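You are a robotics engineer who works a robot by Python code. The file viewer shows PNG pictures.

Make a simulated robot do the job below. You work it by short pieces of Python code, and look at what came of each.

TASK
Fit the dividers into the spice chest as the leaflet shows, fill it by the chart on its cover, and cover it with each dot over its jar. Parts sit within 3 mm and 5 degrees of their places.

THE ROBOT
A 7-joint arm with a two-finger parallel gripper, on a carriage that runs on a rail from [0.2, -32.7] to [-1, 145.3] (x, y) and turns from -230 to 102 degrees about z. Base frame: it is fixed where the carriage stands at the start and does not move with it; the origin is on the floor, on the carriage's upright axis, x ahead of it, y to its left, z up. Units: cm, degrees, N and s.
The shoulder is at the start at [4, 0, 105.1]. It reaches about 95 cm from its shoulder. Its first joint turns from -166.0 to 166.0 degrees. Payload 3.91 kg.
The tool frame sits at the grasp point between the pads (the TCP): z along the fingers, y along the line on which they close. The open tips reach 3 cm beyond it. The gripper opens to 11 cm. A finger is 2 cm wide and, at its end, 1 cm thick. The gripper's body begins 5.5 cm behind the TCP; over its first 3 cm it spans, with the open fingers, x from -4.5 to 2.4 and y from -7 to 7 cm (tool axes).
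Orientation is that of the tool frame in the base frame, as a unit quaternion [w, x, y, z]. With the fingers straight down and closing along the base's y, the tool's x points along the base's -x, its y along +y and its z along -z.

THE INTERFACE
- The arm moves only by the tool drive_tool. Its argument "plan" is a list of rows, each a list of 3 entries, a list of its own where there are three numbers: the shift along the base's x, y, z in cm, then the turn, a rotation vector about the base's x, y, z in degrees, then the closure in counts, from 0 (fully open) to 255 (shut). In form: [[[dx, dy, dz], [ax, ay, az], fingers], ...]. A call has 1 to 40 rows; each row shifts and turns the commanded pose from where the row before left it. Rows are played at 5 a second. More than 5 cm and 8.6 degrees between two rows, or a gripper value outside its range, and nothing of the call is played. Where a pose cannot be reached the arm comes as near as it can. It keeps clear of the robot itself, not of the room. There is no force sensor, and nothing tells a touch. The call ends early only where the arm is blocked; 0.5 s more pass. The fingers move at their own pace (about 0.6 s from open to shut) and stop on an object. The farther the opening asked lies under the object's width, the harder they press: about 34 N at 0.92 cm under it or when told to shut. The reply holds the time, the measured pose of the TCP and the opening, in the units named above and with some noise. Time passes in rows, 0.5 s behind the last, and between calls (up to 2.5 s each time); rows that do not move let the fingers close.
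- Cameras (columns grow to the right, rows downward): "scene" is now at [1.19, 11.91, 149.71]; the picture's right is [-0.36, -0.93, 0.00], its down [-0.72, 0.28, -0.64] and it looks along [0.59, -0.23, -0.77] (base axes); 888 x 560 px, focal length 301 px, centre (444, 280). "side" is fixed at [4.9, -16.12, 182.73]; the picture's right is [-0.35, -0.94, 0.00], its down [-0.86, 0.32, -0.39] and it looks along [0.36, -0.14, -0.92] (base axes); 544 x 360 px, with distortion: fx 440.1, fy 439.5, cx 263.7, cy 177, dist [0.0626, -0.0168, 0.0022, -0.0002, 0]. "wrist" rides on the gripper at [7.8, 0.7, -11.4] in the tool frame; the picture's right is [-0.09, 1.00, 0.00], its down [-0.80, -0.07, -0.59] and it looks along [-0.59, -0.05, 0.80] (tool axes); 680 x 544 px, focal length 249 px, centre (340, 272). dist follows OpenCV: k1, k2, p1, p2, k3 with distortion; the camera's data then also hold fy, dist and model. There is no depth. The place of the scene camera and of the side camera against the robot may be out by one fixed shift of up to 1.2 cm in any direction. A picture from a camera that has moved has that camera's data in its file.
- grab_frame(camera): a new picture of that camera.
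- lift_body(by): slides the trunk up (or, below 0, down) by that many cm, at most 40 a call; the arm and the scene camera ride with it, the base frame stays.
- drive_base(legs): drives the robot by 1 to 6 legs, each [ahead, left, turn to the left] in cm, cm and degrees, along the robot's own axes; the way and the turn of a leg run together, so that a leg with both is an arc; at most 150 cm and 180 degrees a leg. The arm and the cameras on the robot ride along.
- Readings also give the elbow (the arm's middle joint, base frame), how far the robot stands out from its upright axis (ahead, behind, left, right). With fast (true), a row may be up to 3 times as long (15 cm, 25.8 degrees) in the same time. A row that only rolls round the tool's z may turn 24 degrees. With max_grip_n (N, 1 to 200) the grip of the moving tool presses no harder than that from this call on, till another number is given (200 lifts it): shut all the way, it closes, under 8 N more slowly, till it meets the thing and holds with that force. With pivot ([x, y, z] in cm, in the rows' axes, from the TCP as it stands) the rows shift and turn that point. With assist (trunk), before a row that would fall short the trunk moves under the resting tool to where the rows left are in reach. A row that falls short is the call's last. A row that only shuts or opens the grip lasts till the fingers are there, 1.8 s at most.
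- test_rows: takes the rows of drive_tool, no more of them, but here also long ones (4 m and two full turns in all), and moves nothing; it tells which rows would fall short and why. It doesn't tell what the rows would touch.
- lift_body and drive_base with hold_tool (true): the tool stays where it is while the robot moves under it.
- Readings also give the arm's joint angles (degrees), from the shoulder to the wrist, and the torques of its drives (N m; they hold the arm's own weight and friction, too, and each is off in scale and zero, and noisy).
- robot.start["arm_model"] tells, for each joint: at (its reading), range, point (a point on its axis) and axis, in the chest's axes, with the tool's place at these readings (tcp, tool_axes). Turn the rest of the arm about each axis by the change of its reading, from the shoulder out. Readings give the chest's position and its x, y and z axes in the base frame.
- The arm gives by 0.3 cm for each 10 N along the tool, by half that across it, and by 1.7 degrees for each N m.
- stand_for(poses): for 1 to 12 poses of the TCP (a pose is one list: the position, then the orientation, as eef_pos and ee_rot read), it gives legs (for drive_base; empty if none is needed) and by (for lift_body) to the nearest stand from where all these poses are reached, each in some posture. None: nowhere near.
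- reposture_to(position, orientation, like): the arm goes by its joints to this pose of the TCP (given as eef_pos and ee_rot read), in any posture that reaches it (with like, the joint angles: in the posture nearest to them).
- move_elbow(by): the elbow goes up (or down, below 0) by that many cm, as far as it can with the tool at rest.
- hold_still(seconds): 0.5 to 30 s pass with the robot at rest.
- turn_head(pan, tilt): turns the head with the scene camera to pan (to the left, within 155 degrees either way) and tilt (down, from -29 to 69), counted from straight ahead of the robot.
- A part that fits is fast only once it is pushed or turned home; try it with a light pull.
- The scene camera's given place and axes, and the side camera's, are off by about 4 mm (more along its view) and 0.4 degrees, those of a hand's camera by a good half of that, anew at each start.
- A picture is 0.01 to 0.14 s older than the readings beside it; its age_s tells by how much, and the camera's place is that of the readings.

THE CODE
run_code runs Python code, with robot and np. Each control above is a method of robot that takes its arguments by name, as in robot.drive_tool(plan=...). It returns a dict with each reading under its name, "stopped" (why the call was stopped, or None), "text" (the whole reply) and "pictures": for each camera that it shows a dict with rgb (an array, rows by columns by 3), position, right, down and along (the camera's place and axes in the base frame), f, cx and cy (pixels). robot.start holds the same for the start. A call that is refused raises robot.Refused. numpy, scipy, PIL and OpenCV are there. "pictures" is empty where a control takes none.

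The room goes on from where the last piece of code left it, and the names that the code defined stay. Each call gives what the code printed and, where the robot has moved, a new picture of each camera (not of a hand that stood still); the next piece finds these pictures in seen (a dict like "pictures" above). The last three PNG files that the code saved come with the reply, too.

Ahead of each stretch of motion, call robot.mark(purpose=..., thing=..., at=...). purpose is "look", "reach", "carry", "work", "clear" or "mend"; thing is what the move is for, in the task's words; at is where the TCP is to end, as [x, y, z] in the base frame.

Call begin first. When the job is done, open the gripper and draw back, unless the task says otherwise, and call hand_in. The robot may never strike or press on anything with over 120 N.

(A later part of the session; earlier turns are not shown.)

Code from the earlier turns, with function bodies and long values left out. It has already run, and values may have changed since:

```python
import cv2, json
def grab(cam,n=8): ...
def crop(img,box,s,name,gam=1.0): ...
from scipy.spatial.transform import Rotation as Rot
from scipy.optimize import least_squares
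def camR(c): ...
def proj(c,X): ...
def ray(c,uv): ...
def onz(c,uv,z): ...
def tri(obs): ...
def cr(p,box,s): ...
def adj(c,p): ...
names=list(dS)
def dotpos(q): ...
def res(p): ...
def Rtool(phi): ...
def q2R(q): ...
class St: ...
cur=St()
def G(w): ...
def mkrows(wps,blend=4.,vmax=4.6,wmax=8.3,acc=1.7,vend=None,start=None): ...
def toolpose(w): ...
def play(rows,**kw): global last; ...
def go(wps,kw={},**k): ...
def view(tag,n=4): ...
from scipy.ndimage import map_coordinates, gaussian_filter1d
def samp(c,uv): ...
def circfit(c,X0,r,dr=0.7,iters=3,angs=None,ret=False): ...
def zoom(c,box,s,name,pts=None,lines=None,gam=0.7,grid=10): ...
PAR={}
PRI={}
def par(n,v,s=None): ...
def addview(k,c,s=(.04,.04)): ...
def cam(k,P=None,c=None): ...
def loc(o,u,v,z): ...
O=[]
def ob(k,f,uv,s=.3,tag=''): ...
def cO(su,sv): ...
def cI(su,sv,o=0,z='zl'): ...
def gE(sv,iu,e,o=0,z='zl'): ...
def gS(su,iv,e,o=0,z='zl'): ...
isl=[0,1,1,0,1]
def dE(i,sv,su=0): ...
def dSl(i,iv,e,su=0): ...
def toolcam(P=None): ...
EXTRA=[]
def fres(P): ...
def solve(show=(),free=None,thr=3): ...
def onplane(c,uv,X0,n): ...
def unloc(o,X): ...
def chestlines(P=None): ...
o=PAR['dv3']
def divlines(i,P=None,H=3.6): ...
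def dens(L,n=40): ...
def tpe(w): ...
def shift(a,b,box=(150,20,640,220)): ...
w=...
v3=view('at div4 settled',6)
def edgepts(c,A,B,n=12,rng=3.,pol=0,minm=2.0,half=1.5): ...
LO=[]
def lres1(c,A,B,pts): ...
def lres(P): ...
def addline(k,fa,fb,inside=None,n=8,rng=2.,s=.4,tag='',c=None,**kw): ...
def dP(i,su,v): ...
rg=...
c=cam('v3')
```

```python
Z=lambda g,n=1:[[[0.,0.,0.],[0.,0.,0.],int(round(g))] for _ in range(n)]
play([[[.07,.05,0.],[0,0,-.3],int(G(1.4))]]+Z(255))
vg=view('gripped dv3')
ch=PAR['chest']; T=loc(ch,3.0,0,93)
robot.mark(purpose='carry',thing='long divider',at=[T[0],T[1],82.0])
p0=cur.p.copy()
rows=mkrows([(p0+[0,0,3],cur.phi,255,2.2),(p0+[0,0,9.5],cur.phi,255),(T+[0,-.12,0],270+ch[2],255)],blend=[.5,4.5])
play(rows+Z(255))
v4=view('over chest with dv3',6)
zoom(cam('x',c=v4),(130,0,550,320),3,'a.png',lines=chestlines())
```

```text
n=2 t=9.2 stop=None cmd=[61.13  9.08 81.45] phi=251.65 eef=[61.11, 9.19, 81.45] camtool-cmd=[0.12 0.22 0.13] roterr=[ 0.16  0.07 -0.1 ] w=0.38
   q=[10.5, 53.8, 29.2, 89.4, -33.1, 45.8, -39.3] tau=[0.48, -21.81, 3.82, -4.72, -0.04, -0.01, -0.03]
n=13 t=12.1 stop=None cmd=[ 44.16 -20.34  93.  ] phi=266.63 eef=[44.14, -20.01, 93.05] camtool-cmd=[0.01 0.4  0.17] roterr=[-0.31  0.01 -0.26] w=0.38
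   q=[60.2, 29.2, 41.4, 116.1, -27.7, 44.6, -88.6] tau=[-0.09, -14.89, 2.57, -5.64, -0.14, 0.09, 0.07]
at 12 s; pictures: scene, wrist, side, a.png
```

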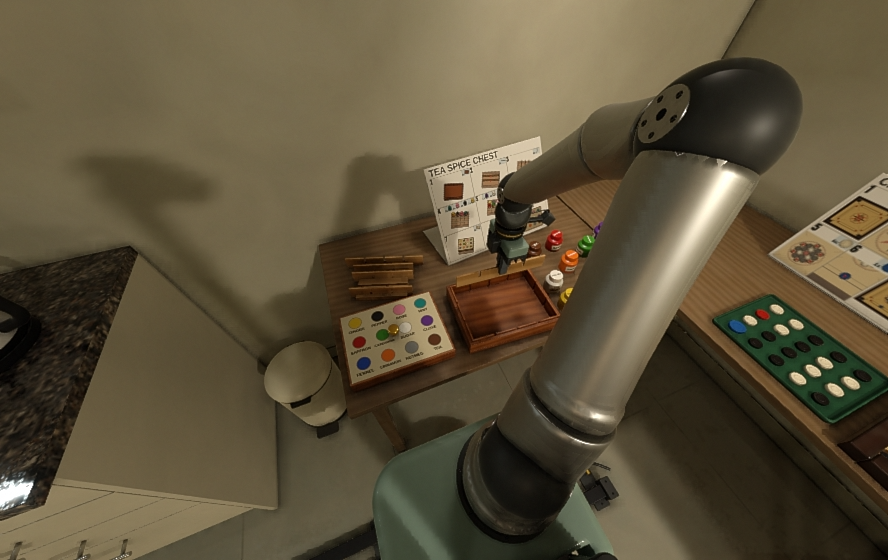

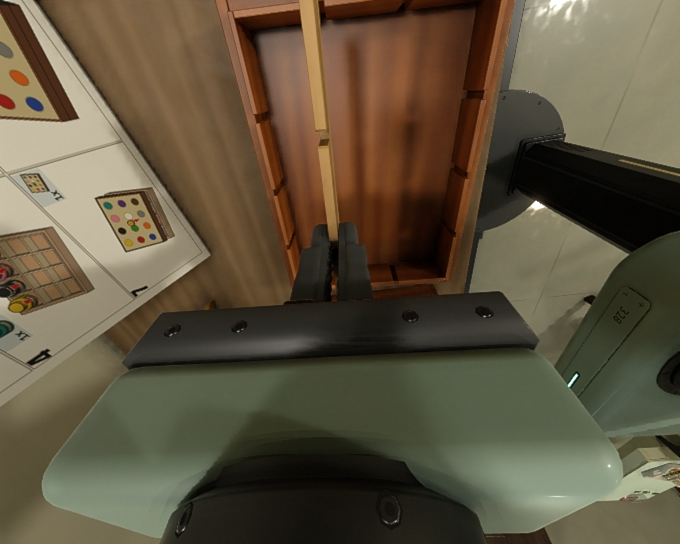

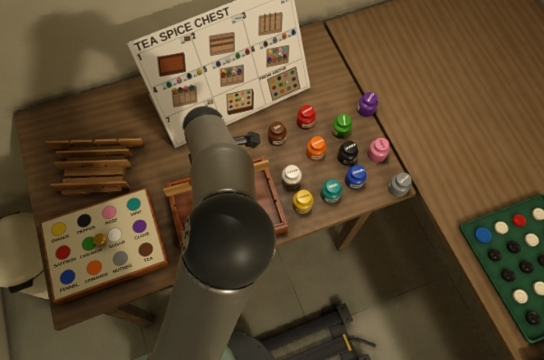

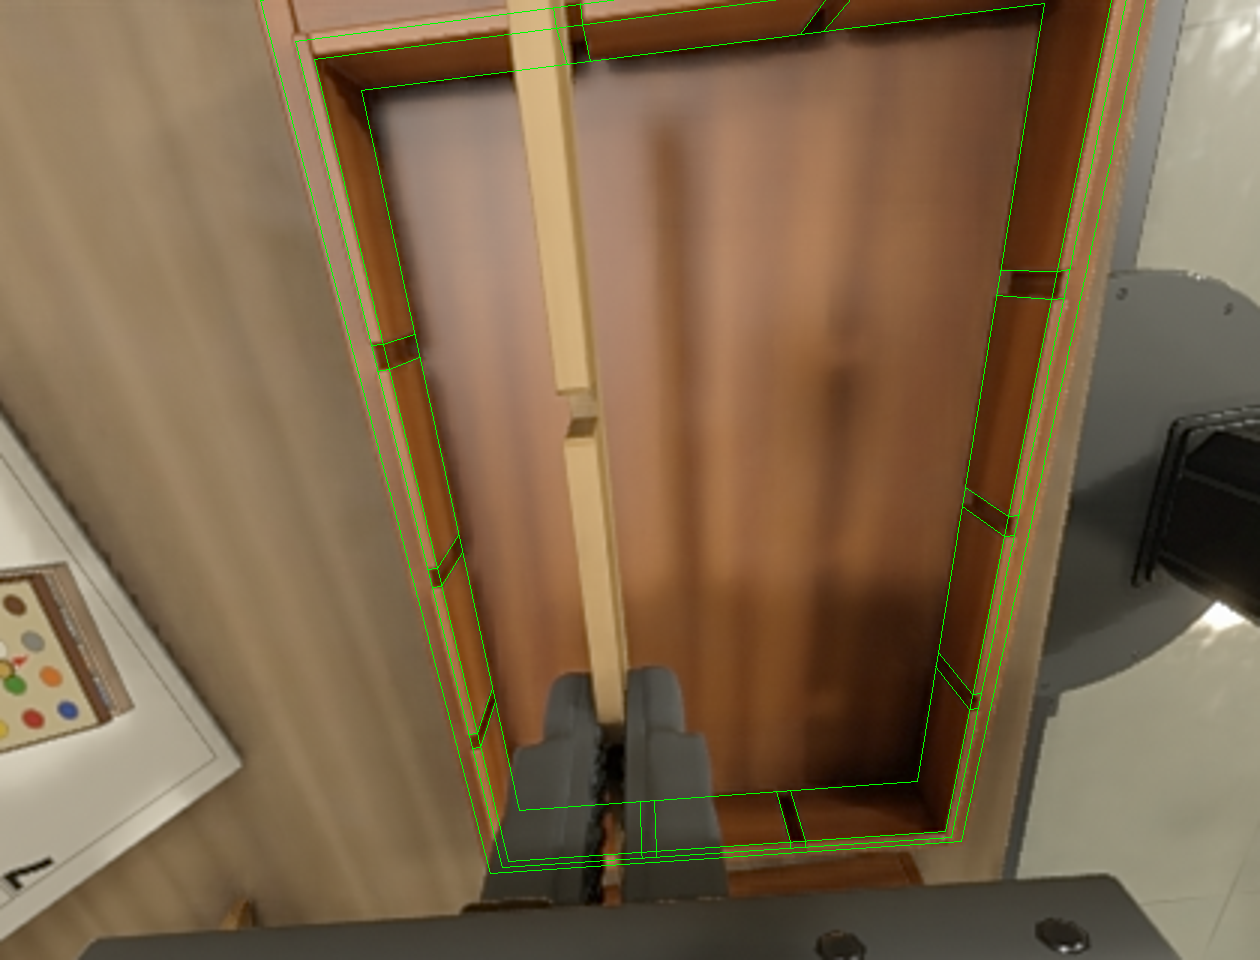

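```python
addview('v4',v4,(.08,.12))
zoom(v4,(205,0,365,135),8,'a.png',gam=.6); zoom(v4,(380,0,530,185),7,'b.png',gam=.6); zoom(v4,(250,160,490,300),6,'c.png',gam=.6)
```

```text
at 12 s; pictures: a.png, b.png, c.png
```

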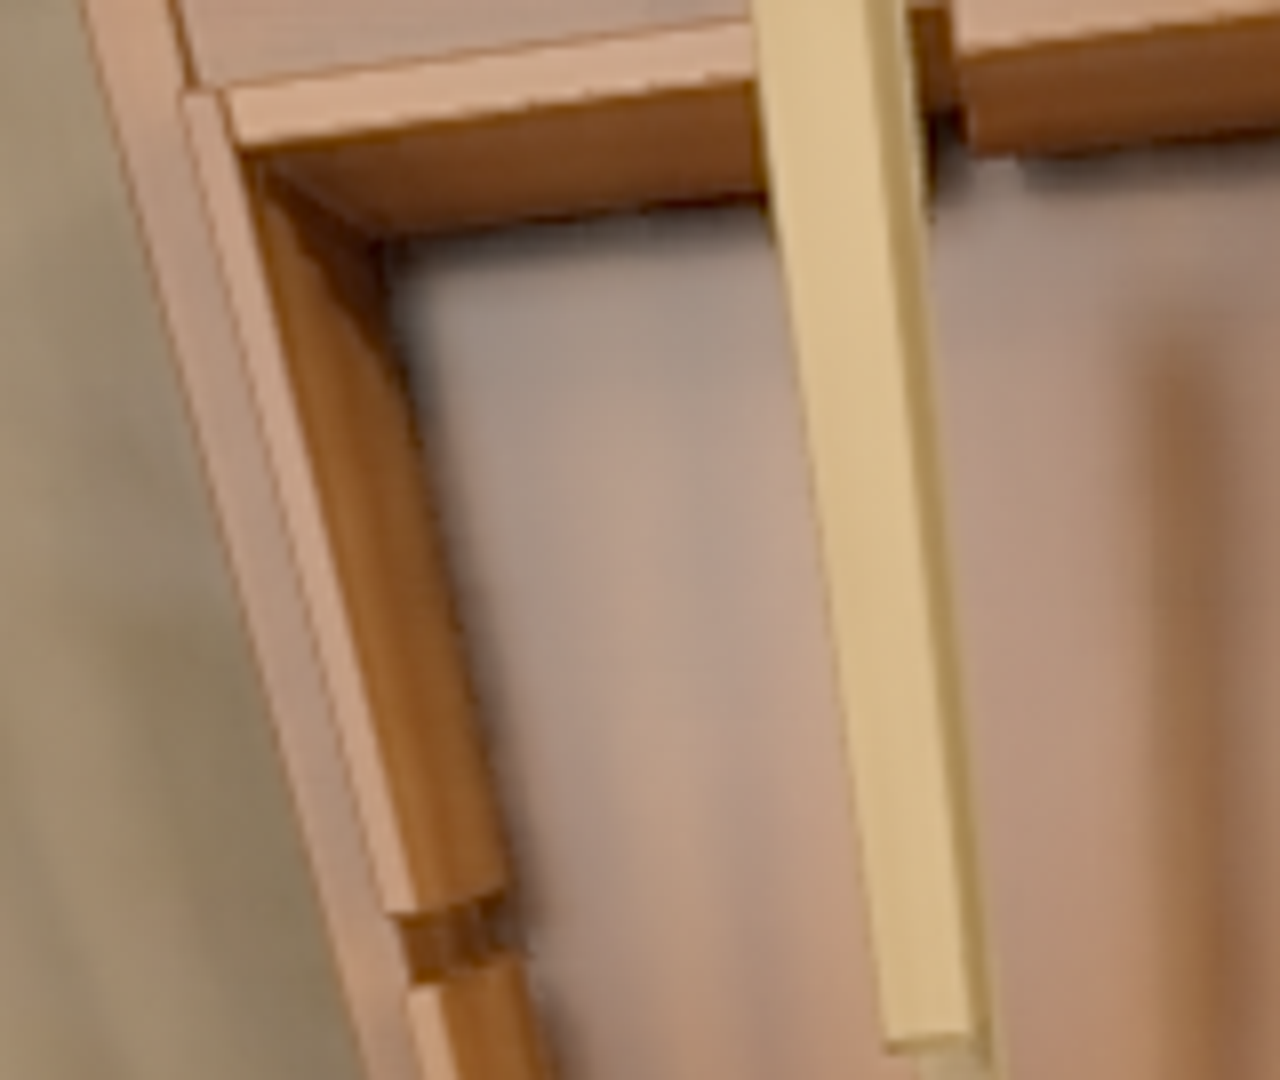

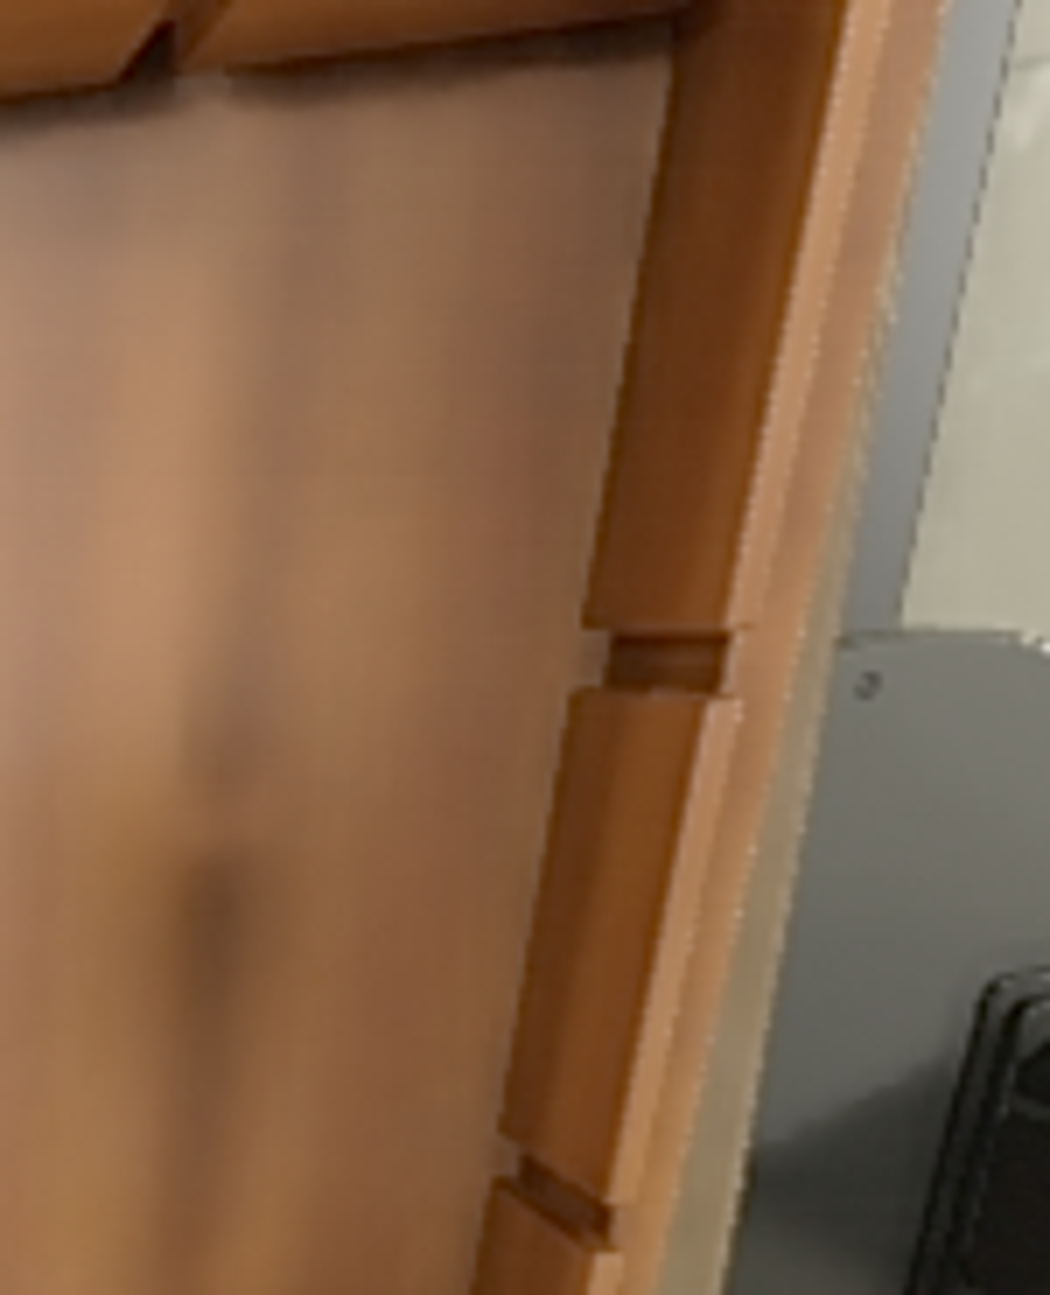

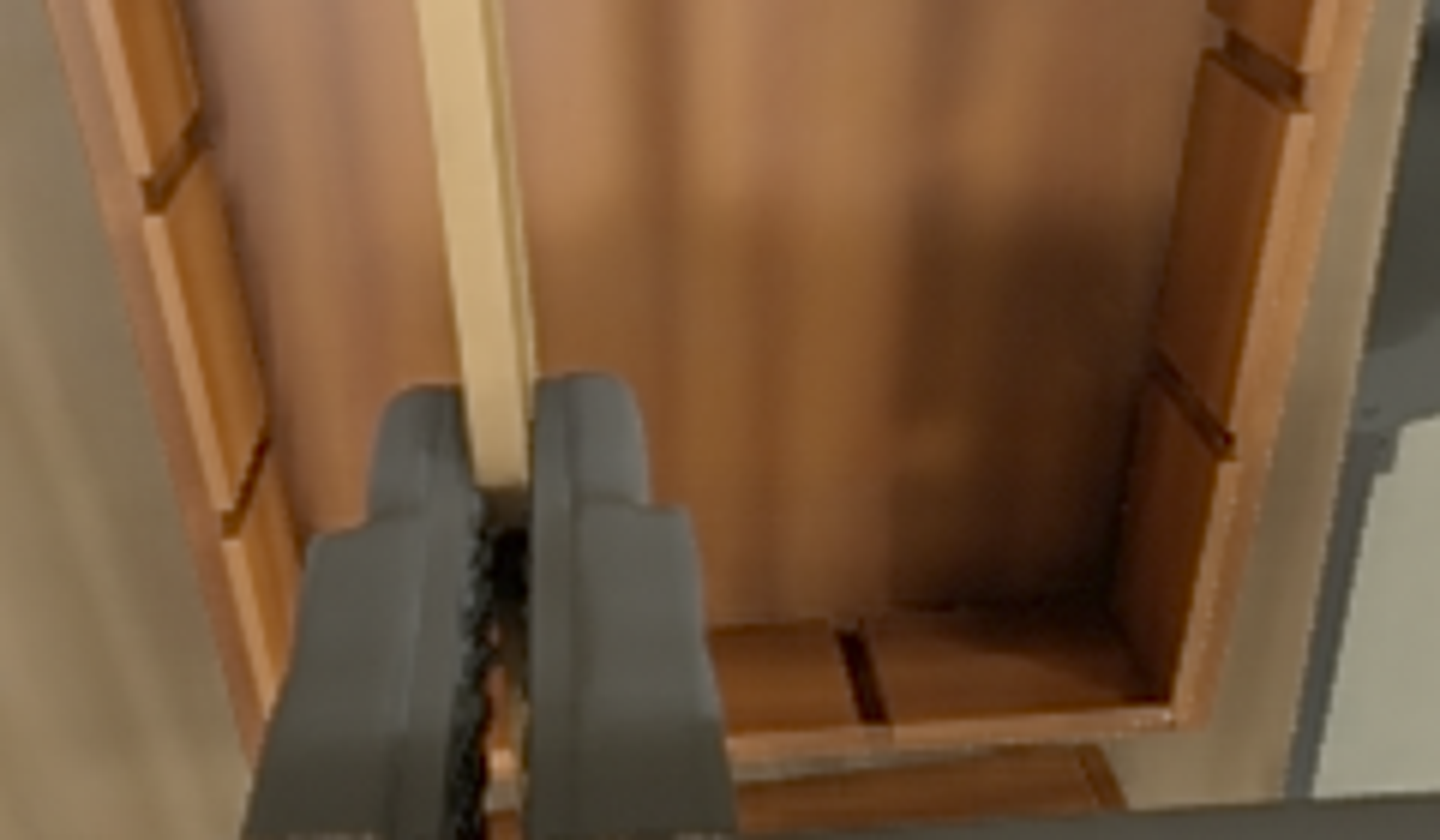

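```python
for f,q in [(cI(1,-1),(243,151)),(cI(1,-1,1),(185,93)),(gE(-1,1,-1),(962,57)),(gE(-1,1,-1,0,'zf'),(972,155)),(gS(1,-1,-1),(418,912)),(gS(1,-1,-1,1),(388,915)),(gS(1,-1,1),(440,985)),(gS(1,-1,1,1),(408,988)),(gS(1,-1,-1,0,'zf'),(505,890)),(gS(1,-1,1,0,'zf'),(520,955)),(cI(1,-1,0,'zf'),(385,240))]: ob('v4',f,cr(q,(205,0),8),.35,'a')
for f,q in [(gE(-1,-1,1,0,'zf'),(118,85)),(gE(-1,-1,-1,0,'zf'),(175,75)),(gS(-1,-1,-1),(722,632)),(gS(-1,-1,-1,1),(752,628)),(gS(-1,-1,-1,0,'zf'),(584,627)),(gS(-1,-1,1),(707,697)),(gS(-1,-1,1,1),(740,698)),(gS(-1,-1,1,0,'zf'),(571,689)),(gS(-1,0,-1),(604,1203)),(gS(-1,0,-1,0,'zf'),(499,1135)),(gS(-1,0,1),(593,1251)),(gS(-1,0,1,1),(620,1251)),(gS(-1,0,1,0,'zf'),(494,1180))]: ob('v4',f,cr(q,(380,0),7),.35,'b')
for f,q in [(gS(1,0,-1,1),(135,180)),(gS(1,0,-1),(155,178)),(gS(1,0,1,1),(143,215)),(gS(1,0,1),(163,213)),(gS(1,1,-1),(233,513)),(gS(1,1,1,1),(222,540)),(gS(1,1,1),(238,538)),(gS(-1,1,-1),(1224,437)),(gS(-1,1,1),(1219,459)),(gS(-1,1,1,1),(1238,461)),(cI(-1,1),(1170,703)),(gE(1,-1,1),(862,725)),(gE(1,-1,-1),(890,723)),(gE(1,-1,1,0,'zf'),(833,620))]: ob('v4',f,cr(q,(250,160),6),.4,'c')
solve(free=['v4','chest','ab0','lt','zl','zf'],show='all')
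def lS(su,v,o=0,z='zl'): return lambda P:loc(P['chest'],su*(P['ab0'][0]+o*P['lt'][0]),v,P[z][0])
def lE(sv,u,o=0,z='zl'): return lambda P:loc(P['chest'],u,sv*(P['ab0'][1]+o*P['lt'][0]),P[z][0])
def oS(su,v): return lambda P:loc(P['chest'],su*P['AB'][0],v,P['zw'][0])
segv=[(-11.3,-6.7),(-5.3,-.7),(.7,5.3),(6.7,11.3)]; segu=[(-8.3,-3.7),(-2.3,2.3),(3.7,8.3)]
def addS(k,su,js,**kw):
    for j in js: a,b=segv[j]; addline(k,lS(su,a),lS(su,b),inside=lS(su,a,1)(PAR),n=6,rng=1.5,tag=f'S{su}{j}',**kw)
def addE(k,sv,js,**kw):
    for j in js: a,b=segu[j]; addline(k,lE(sv,a),lE(sv,b),inside=lE(sv,a,1)(PAR),n=6,rng=1.5,tag=f'E{sv}{j}',**kw)
addS('v4',1,[0,1,2]);addS('v4',-1,[0,1,2,3]);addE('v4',-1,[1,2]);addE('v4',1,[0])
addS('v1',1,[0,2,3]);addS('v1',-1,[0,1,2,3]);addE('v1',-1,[0,1,2]);addE('v1',1,[0,2])
addline('v4',oS(1,-11),oS(1,6),n=14,tag='o')
addline('v1',oS(-1,-12),oS(-1,12),n=14,tag='o')
solve('all')
for k,fa,fb,pts,s,tag in LO:
    if k in('v4','v1'): r=lres1(cam(k),fa(PAR),fb(PAR),pts); print(k,tag,len(r),r.mean().round(2),r.std().round(2))
zoom(cam('v4'),(200,0,530,300),4,'a.png',lines=chestlines())
```

```text
S0 rms 0.61 []
D0 rms 0.72 []
W0 rms 0.39 []
v1 rms 1.16 [(29, 'cb', [0.4, -1.7]), (35, 'cb', [-1.1, 0.3])]
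v2 rms 0.96 [(30, 'db', [-0.1, 0.9]), (31, 'db', [-0.3, 1.0])]
v3 rms 1.01 []
v4 rms 1.19 [(10, 'a', [-2.3, -0.3])]
v4 [ 0.052  0.03  -0.067 -0.021  0.193  0.121] +- [0.03 0.02 0.03 0.07 0.11 0.04]
chest [ 41.158 -20.049  -3.376] +- [0.01 0.01 0.03]
ab0 [ 8.767 11.725] +- [0.01 0.01]
lt [0.334] +- [0.01]
zl [80.846] +- [0.03]
zf [77.133] +- [0.05]
S0 rms 0.65 []
D0 rms 0.78 [(26, 'co', [0.8, 2.0])]
W0 rms 0.4 []
v1 rms 1.23 [(29, 'cb', [0.4, -1.8]), (30, 'cb', [1.1, -1.0]), (35, 'cb', [-1.1, 0.2])]
v2 rms 0.97 [(30, 'db', [-0.1, 0.9]), (31, 'db', [-0.3, 1.0])]
v3 rms 1.02 []
v4 rms 1.31 [(0, 'a', [-1.1, -0.7]), (10, 'a', [-2.5, -0.7])]
mount [-0.145  0.233  0.23  -0.006 -0.021 -0.164] +- [0.1  0.03 0.13 0.07 0.07 0.1 ]
S0 [-0.134 -0.293 -1.61   0.419 -0.352  0.521] +- [0.19 0.2  0.23 0.12 0.16 0.11]
D0 [-0.736  0.137  0.216 -0.147  0.107  0.062] +- [0.31 0.31 0.23 0.15 0.17 0.11]
W0 [ 0.02   0.019  0.076 -0.016 -0.002  0.039] +- [0.07 0.07 0.07 0.08 0.09 0.07]
v1 [-0.021 -0.065 -0.015  0.032 -0.053 -0.078] +- [0.06 0.05 0.05 0.08 0.09 0.07]
v2 [ 0.026  0.001  0.011 -0.012 -0.023 -0.106] +- [0.05 0.05 0.05 0.08 0.07 0.07]
cover [43.221 10.195 -0.228] +- [0.06 0.09 0.1 ]
coverz [79.665] +- [0.15]
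pitch [5.994] +- [0.02]
dotp [6.04  6.033] +- [0.01 0.01]
chest [ 41.131 -20.061  -3.399] +- [0.07 0.08 0.1 ]
AB [ 9.932 12.887] +- [0.03 0.04]
ab0 [ 8.772 11.742] +- [0.02 0.03]
lt [0.314] +- [0.01]
gw [0.604] +- [0.01]
zw [80.115] +- [0.16]
zl [80.859] +- [0.16]
zf [77.091] +- [0.16]
jarz [82.124] +- [0.2]
j_tea [ 55.921 -39.289] +- [0.17 0.14]
j_saffron [ 57.883 -48.647] +- [0.18 0.16]
j_clove [ 55.661 -66.048] +- [0.2  0.19]
j_cardamom [ 51.931 -56.63 ] +- [0.18 0.16]
j_cinnamon [ 48.214 -47.474] +- [0.17 0.15]
j_pepper [ 44.076 -54.831] +- [0.17 0.15]
j_rose [ 42.073 -62.764] +- [0.18 0.17]
j_sugar [ 42.885 -38.319] +- [0.15 0.13]
j_ginger [ 35.656 -38.516] +- [0.14 0.11]
j_mint [ 35.74  -46.305] +- [0.15 0.12]
j_fennel [ 37.132 -53.825] +- [0.16 0.13]
dv0 [ 69.637   6.402 -18.251] +- [0.07 0.11 0.12]
dv1 [ 66.826   7.39  -18.271] +- [0.07 0.12 0.13]
dv2 [ 63.997   8.323 -18.313] +- [0.07 0.11 0.14]
dv3 [ 61.135   9.192 -18.267] +- [0.06 0.11 0.11]
dv4 [ 58.33   10.192 -18.278] +- [0.06 0.11 0.13]
dL [12.023  9.111] +- [0.03 0.04]
dt [0.497] +- [0.]
sw [0.612] +- [0.01]
dz [80.273] +- [0.15]
fing [0.97 2.95] +- [0.11 0.1 ]
fw [-0.002  0.06   0.158] +- [0.08 0.06 0.04]
v3 [-0.035  0.017  0.028 -0.057 -0.058 -0.017] +- [0.05 0.05 0.05 0.09 0.08 0.07]
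v4 [ 0.017  0.024 -0.097 -0.013  0.134  0.077] +- [0.06 0.05 0.05 0.08 0.1  0.07]
v4 S10 6 0.34 0.1
v4 S11 6 0.09 0.12
v4 S12 6 -0.03 0.04
v4 S-10 5 -0.13 0.08
v4 S-11 6 -0.05 0.09
v4 S-12 6 -0.05 0.08
v4 S-13 6 -0.11 0.04
v4 E-11 3 0.36 0.11
v4 E-12 5 0.32 0.19
v4 E10 6 -0.02 0.11
v1 S10 6 -0.08 0.03
v1 S12 6 -0.02 0.07
v1 S13 6 -0.12 0.06
v1 S-10 6 -0.18 0.27
v1 S-11 6 -0.17 0.17
v1 S-12 6 0.28 0.1
v1 S-13 6 0.23 0.01
v1 E-10 6 0.26 0.05
v1 E-11 6 0.27 0.1
v1 E-12 6 0.11 0.12
v1 E10 6 0.1 0.07
v1 E12 6 0.06 0.04
v4 o 14 0.07 0.24
v1 o 14 -0.16 0.25
at 12 s; pictures: a.png
```

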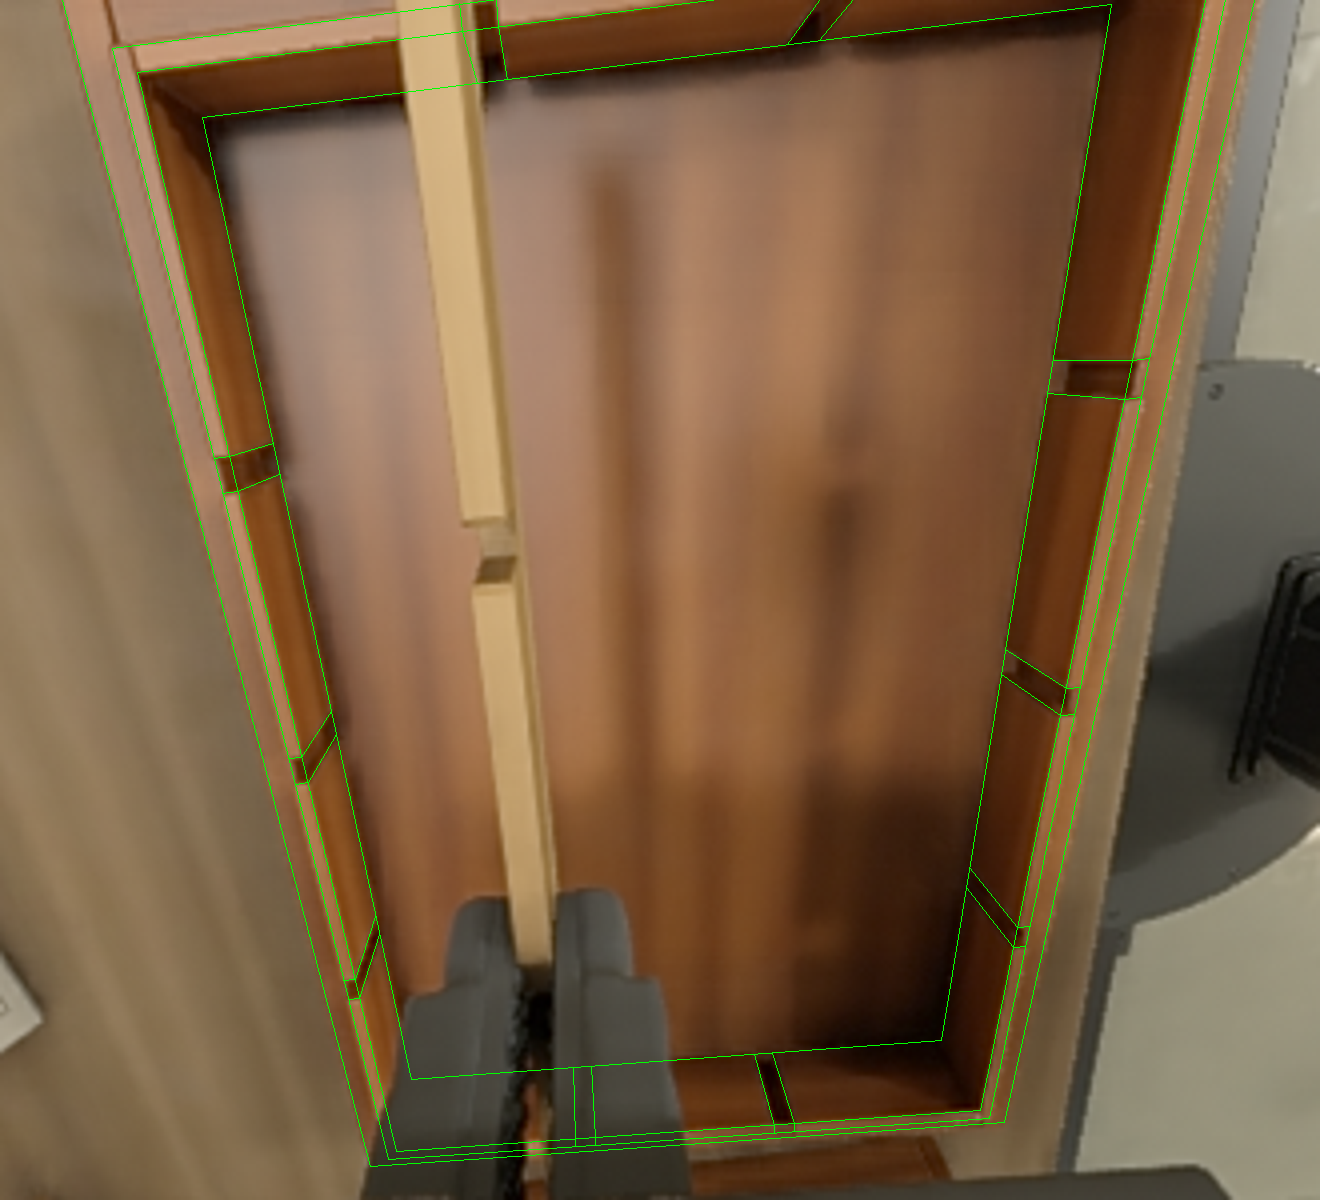

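```python
def heldfit(v,long=True,z0=1.22,x0=0.,verbose=True,name='a.png',segs=None):
    c=dict(v); c.update(toolcam())
    def X(q,x,y,dz=0): return np.array([q[0],q[1],q[2]])+Rot.from_euler('zy',[q[3],q[4]],degrees=True).apply([x,y,dz])
    q=np.array([x0,0,z0,0,0.]); t=.25; L=PAR['dL'][0 if long else 1]; sw=PAR['sw'][0]/2
    for it,rng in enumerate((4,2,1.5)):
        E=[]
        for a,b in (segs or ([(1.9,5.3),(6.7,9.9)] if long else [(1.9,5.3),(5.5,8.7)])):
            for s in(-1,1):
                A,B=X(q,a,s*t),X(q,b,s*t); pa,pb,m=proj(c,[A,B,X(q,a,0)]); d=pb-pa; pol=np.sign((m-pa)@[-d[1],d[0]])
                E.append(((a,s*t),(b,s*t),edgepts(c,A,B,10,rng,pol,minm=1.),.25))
        for x,sg in ([(6+sw,1),(6-sw,-1)] if long else [(L,-1)]):
            A,B=X(q,x,-.1),X(q,x,.1); pa,pb,m=proj(c,[A,B,X(q,x+sg,0)]); d=pb-pa; pol=np.sign((m-pa)@[-d[1],d[0]])
            E.append(((x,-.1),(x,.1),edgepts(c,A,B,3,rng+1,pol,minm=1.,half=.7),.25))
        f=lambda q:np.concatenate([lres1(c,X(q,*a),X(q,*b),p)/s for a,b,p,s in E]+[[(q[2]-z0)/.03,q[4]/.1]])
        s=least_squares(f,q,loss='soft_l1'); q=s.x
    if verbose: print('held',q.round(3),[(len(p),lres1(c,X(q,*a),X(q,*b),p).mean().round(2)) for a,b,p,s in E])
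    ls=[[X(q,L,-t),X(q,0,-t)],[X(q,L,t),X(q,0,t)],[X(q,L,t,3.6),X(q,0,t,3.6)],[X(q,L,t),X(q,L,-t)]]+([[X(q,x,-t),X(q,x,t)] for x in(6+sw,6-sw,sw)] if long else [])
    if name: zoom(c,(270,0,390,280),5,name,lines=ls)
    return q
hq=heldfit(v4); heldfit(vg,name='b.png'); heldfit(v3,name='c.png')
def heldworld(c,q):
    R=c['tR']@Rot.from_euler('zy',[q[3],q[4]],degrees=True).as_matrix(); p=c['tp']+c['tR']@q[:3]
    return p,R
def report(k,q,L,H=3.6):
    c=cam(k); p,R=heldworld(c,q)
    E=unloc(PAR['chest'],[p+R@[x,0,H] for x in(L,0,-L)]); print('bottom edge in chest frame\n',E,'\n tool-cmd',c['tp']-cur.p,np.degrees(Rot.from_matrix(c['tR']@Rtool(cur.phi).T).as_rotvec())); return E
E=report('v4',hq,12.03)
```

```text
held [-0.055 -0.008  1.271 -0.164 -0.043] [(10, np.float64(0.13)), (10, np.float64(-0.14)), (10, np.float64(0.5)), (10, np.float64(-0.27)), (3, np.float64(-0.48)), (3, np.float64(0.67))]
held [-0.055 -0.001  1.241 -0.169 -0.032] [(10, np.float64(0.07)), (10, np.float64(-0.09)), (10, np.float64(0.2)), (10, np.float64(-0.18)), (3, np.float64(-0.48)), (3, np.float64(0.56))]
held [-0.056 -0.059  1.229  0.355 -0.023] [(10, np.float64(0.02)), (10, np.float64(-0.02)), (10, np.float64(0.16)), (10, np.float64(-0.19)), (3, np.float64(-0.44)), (3, np.float64(0.51))]
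bottom edge in chest frame
 [[  3.041 -11.674  88.26 ]
 [  3.041   0.355  88.201]
 [  3.04   12.385  88.141]] 
 tool-cmd [0.032 0.428 0.071] [-0.32   0.144 -0.185]
at 12 s; pictures: a.png, b.png, c.png
```

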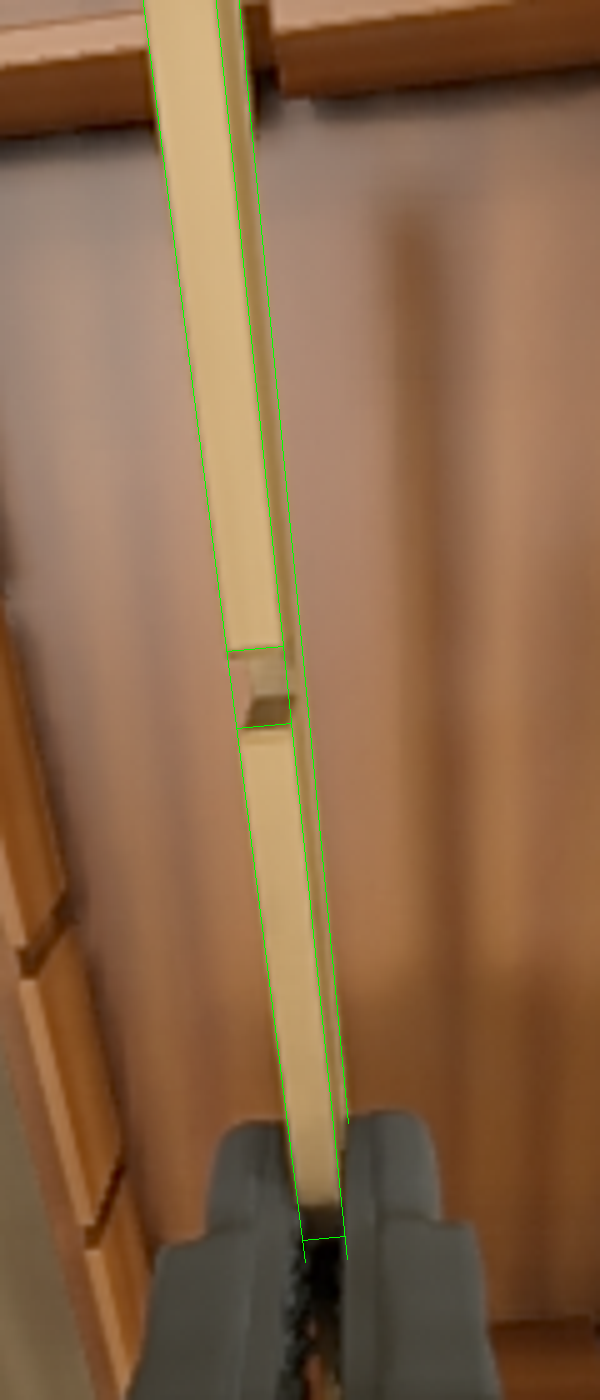

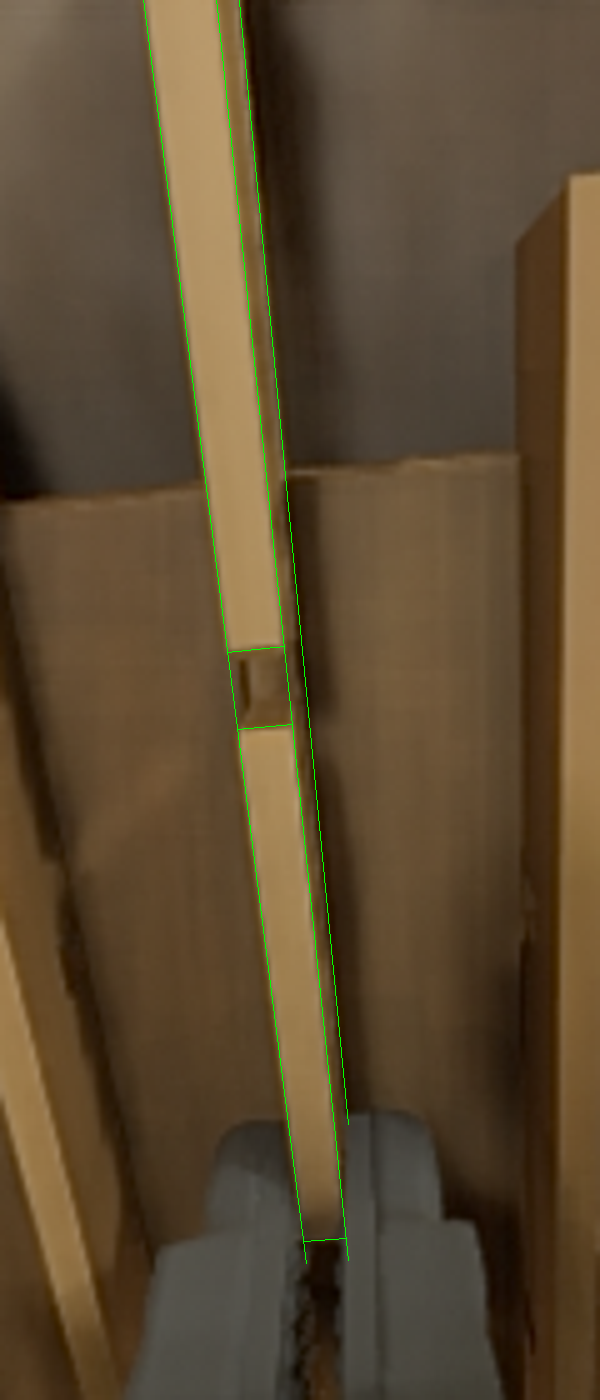

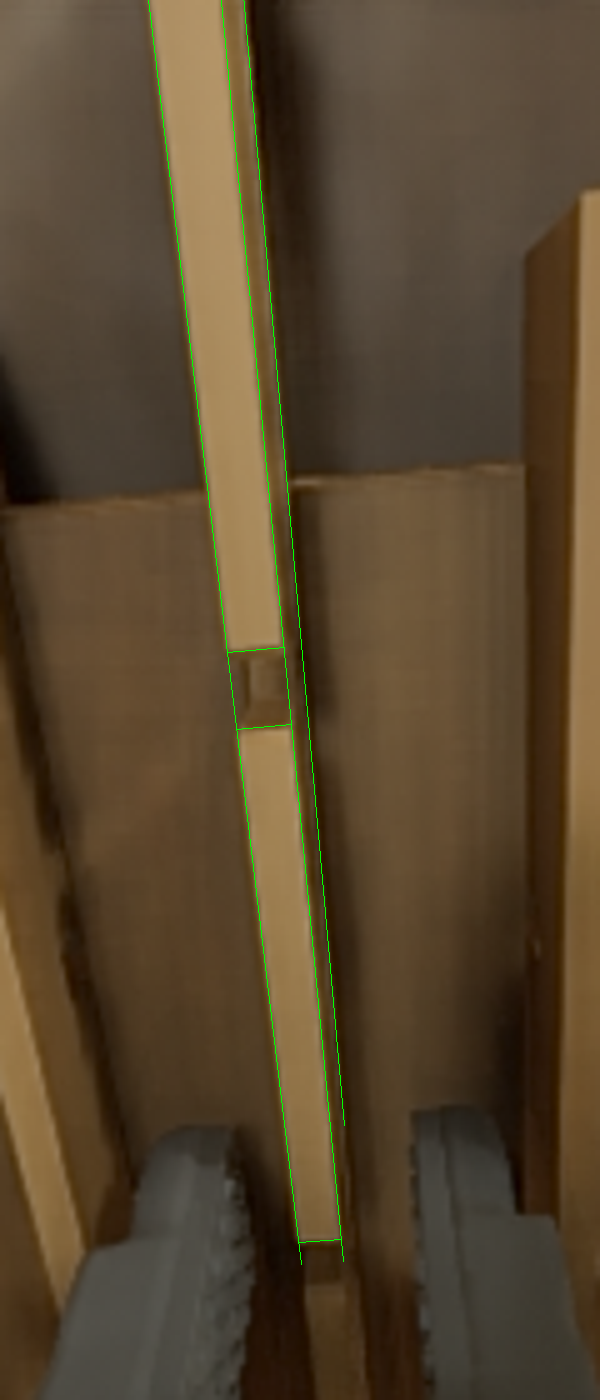

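```python
cur.R=Rtool(cur.phi)
_play=play
def play(rows,**kw):
    for r in rows: cur.R=Rot.from_rotvec(np.radians(r[1])).as_matrix()@cur.R
    return _play(rows,**kw)
def addrot(rows,rv,n=None):
    n=n or len(rows)
    for r in rows[:n]: r[1]=[float(a+b/n) for a,b in zip(r[1],rv)]
    return rows
def chvec(du,dv,dz=0): return loc([0,0,PAR['chest'][2]],du,dv,dz)
rows=addrot(mkrows([(cur.p+chvec(-.04,-.38,-6.85),cur.phi,255,3)]),[.28,-.1,0])
play(rows+Z(255))
v5=view('above groove dv3',6); addview('v5',v5,(.1,.15))
zoom(cam('v5'),(130,0,600,320),3,'a.png',lines=chestlines())
```

```text
n=5 t=13.3 stop=None cmd=[ 44.09 -20.72  86.15] phi=266.63 eef=[43.92, -20.53, 86.19] camtool-cmd=[-0.11  0.2   0.06] roterr=[ 0.12 -0.06  0.19] w=0.38
   q=[55.8, 36.5, 34.8, 117.3, -34.4, 36.4, -84.5] tau=[0.03, -17.02, 2.99, -3.82, -0.03, -0.05, 0.05]
at 13 s; pictures: scene, wrist, side, a.png
```

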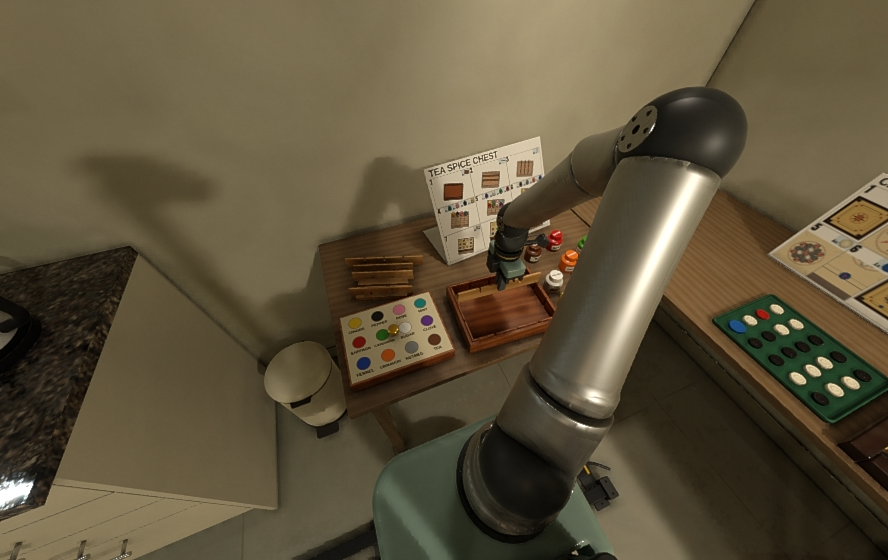

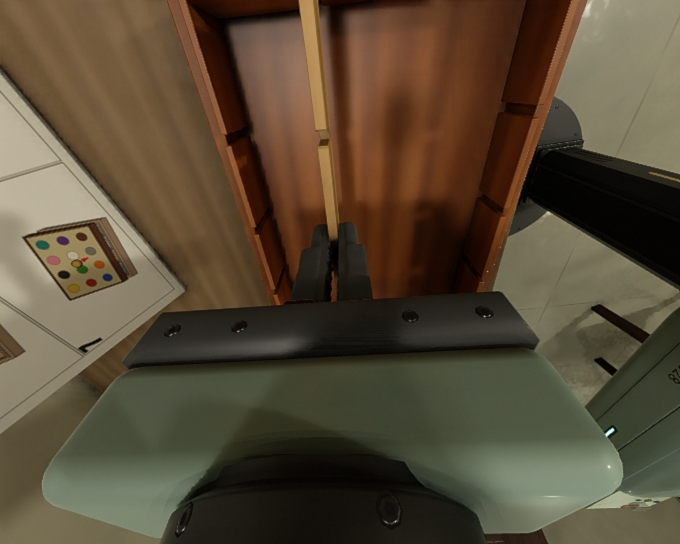

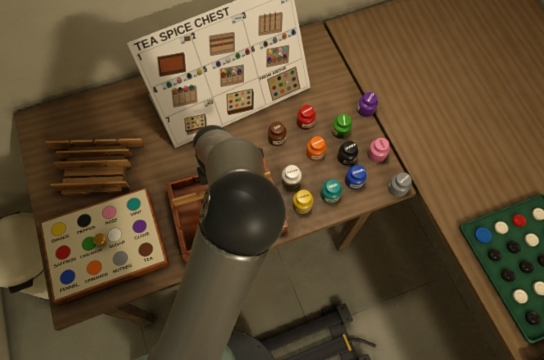

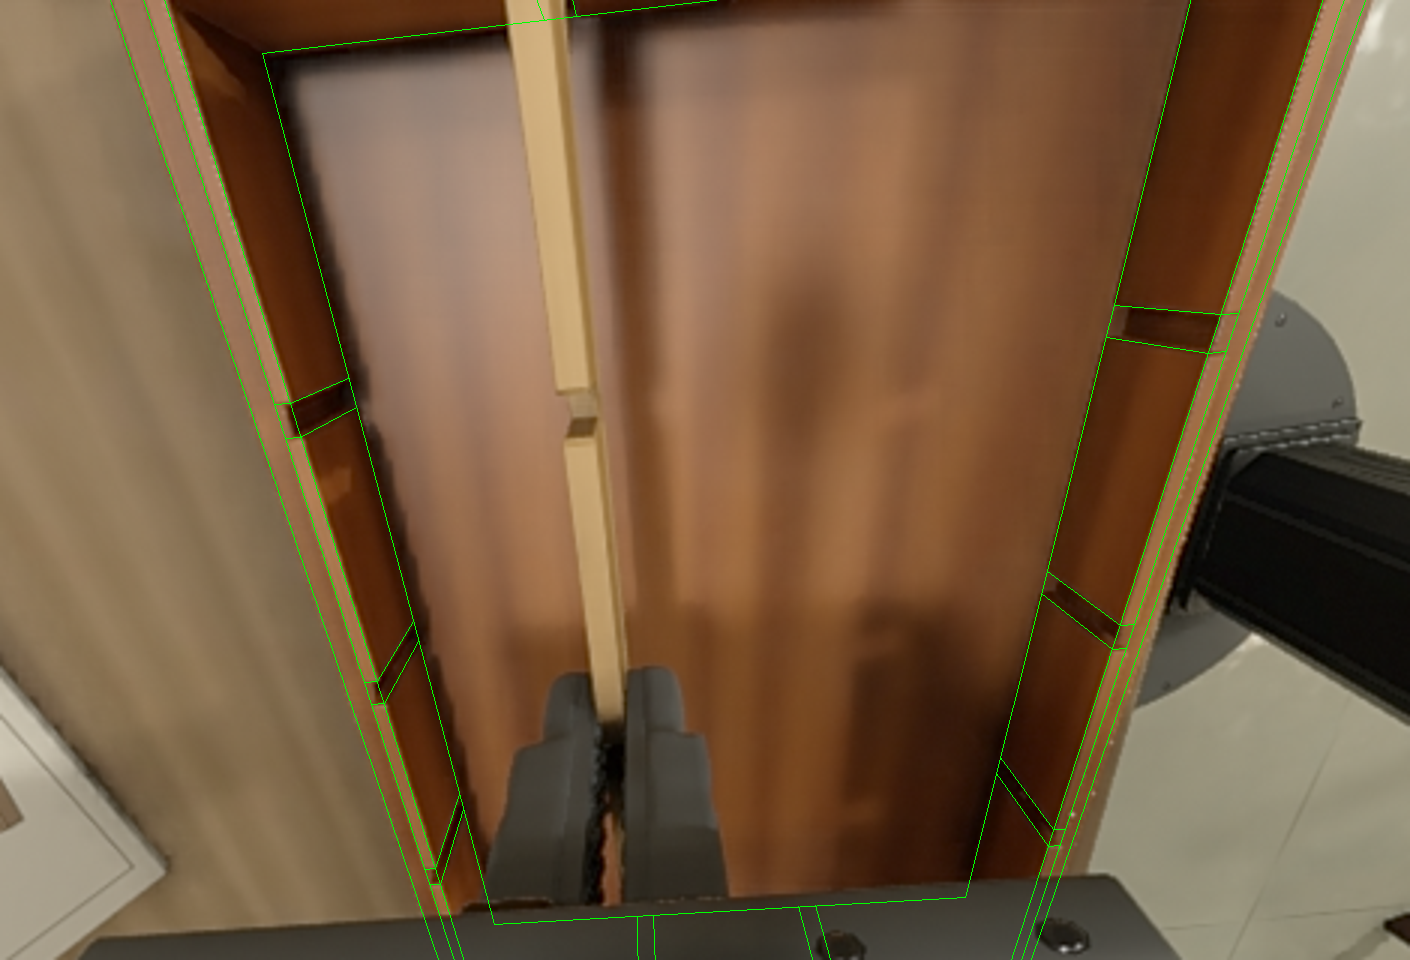

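```python
def visible(uv,w=.5,held=True):
    u,v=uv[:,0],uv[:,1]
    ok=(u>4)&(u<676)&(v>3)&(v<310-(u-160)*.06-6)
    hw=w*17/2
    ok&=~((v>214)&(u>333-hw-24-(v-220)*.5)&(u<333+hw+24+(v-220)*.4))
    if held: ok&=~((u>295+v*.125)&(u<324+v*.085))
    return ok
def track(k,w=.5,held=True,rngs=(3,1.5,1.2),sides=(1,-1),ends=(1,-1),extra=None,free=None,occ=None):
    global LO
    for rng in rngs:
        LO[:]=[l for l in LO if l[0]!=k]; c=cam(k)
        def al(fa,fb,inside,n,s,tag,half=1.5,r=rng):
            A,B=fa(PAR),fb(PAR); a,b,m=proj(c,[A,B,inside]); t=b-a
            if min(((np.array([A,B])-c['position'])@c['along']))<2: return
            pol=np.sign((m-a)@np.array([-t[1],t[0]]))
            pts=edgepts(c,A,B,n,r,pol,half=half,minm=3.)
            if len(pts): pts=pts[visible(pts,w,held)]
            if len(pts) and occ is not None: pts=pts[occ(c,pts)]
            if len(pts): LO.append((k,fa,fb,pts,s,tag))
        cl=unloc(PAR['chest'],c['position'])[0]
        for su in sides:
            for j,(a,b) in enumerate(segv): al(lS(su,a),lS(su,b),lS(su,a,1)(PAR),6,.35,f'S{su},{j}')
            for iv in(-1,0,1):
                for e in(-1,1): al(gS(su,iv,e,.15),gS(su,iv,e,.45),gS(su,iv,3*e,.3)(PAR),2,.4,f'g{su},{iv},{e}',half=.3,r=min(rng,2))
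        for sv in ends:
            for j,(a,b) in enumerate(segu): al(lE(sv,a),lE(sv,b),lE(sv,a,1)(PAR),6,.35,f'E{sv},{j}')
            for iu in(-1,1):
                for e in(-1,1): al(gE(sv,iu,e,.15),gE(sv,iu,e,.45),gE(sv,iu,3*e,.3)(PAR),2,.4,f'h{sv},{iu},{e}',half=.3,r=min(rng,2))
        if extra: extra(al,c)
        L=[l for l in LO if l[0]==k]
        def f(x):
            P=dict(PAR);P[k]=x; c=cam(k,P)
            return np.concatenate([lres1(c,l[1](P),l[2](P),l[3])/l[4] for l in L]+[x/PRI[k][1]])
        s=least_squares(f,PAR[k],loss='cauchy',f_scale=1.5); PAR[k]=s.x
    c=cam(k)
    print(k,s.x.round(3),'sd',np.sqrt(np.diag(np.linalg.inv(s.jac.T@s.jac))).round(3))
    print('  ',' '.join(f"{l[5]}:{lres1(c,l[1](PAR),l[2](PAR),l[3]).mean():.1f}" for l in L))
track('v5')
hq=heldfit(v5,name=None); E=report('v5',hq,12.03)
c=cam('v5'); zoom(c,(195,100,345,300),6,'a.png',lines=chestlines()); zoom(c,(440,80,590,300),6,'b.png',lines=chestlines())
```

```text
v5 [ 0.025 -0.02   0.016  0.053 -0.028 -0.014] sd [0.02  0.013 0.014 0.08  0.117 0.044]
   S1,0:0.0 S1,1:-0.0 S1,2:-0.0 g1,-1,-1:0.3 g1,-1,1:0.0 g1,0,-1:0.2 g1,0,1:-0.1 S-1,0:-0.1 S-1,1:0.1 S-1,2:-0.1 g-1,-1,-1:-1.0 g-1,-1,1:0.9 g-1,0,-1:-0.3 g-1,0,1:0.3 g-1,1,1:-0.2
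held [-0.058 -0.011  1.279 -0.129 -0.047] [(10, np.float64(0.12)), (10, np.float64(-0.12)), (10, np.float64(0.5)), (10, np.float64(-0.3)), (3, np.float64(-0.5)), (3, np.float64(0.64))]
bottom edge in chest frame
 [[  2.988 -12.267  81.297]
 [  2.92   -0.237  81.344]
 [  2.851  11.792  81.392]] 
 tool-cmd [-0.085  0.176  0.074] [ 0.175 -0.089  0.173]
at 13 s; pictures: a.png, b.png
```

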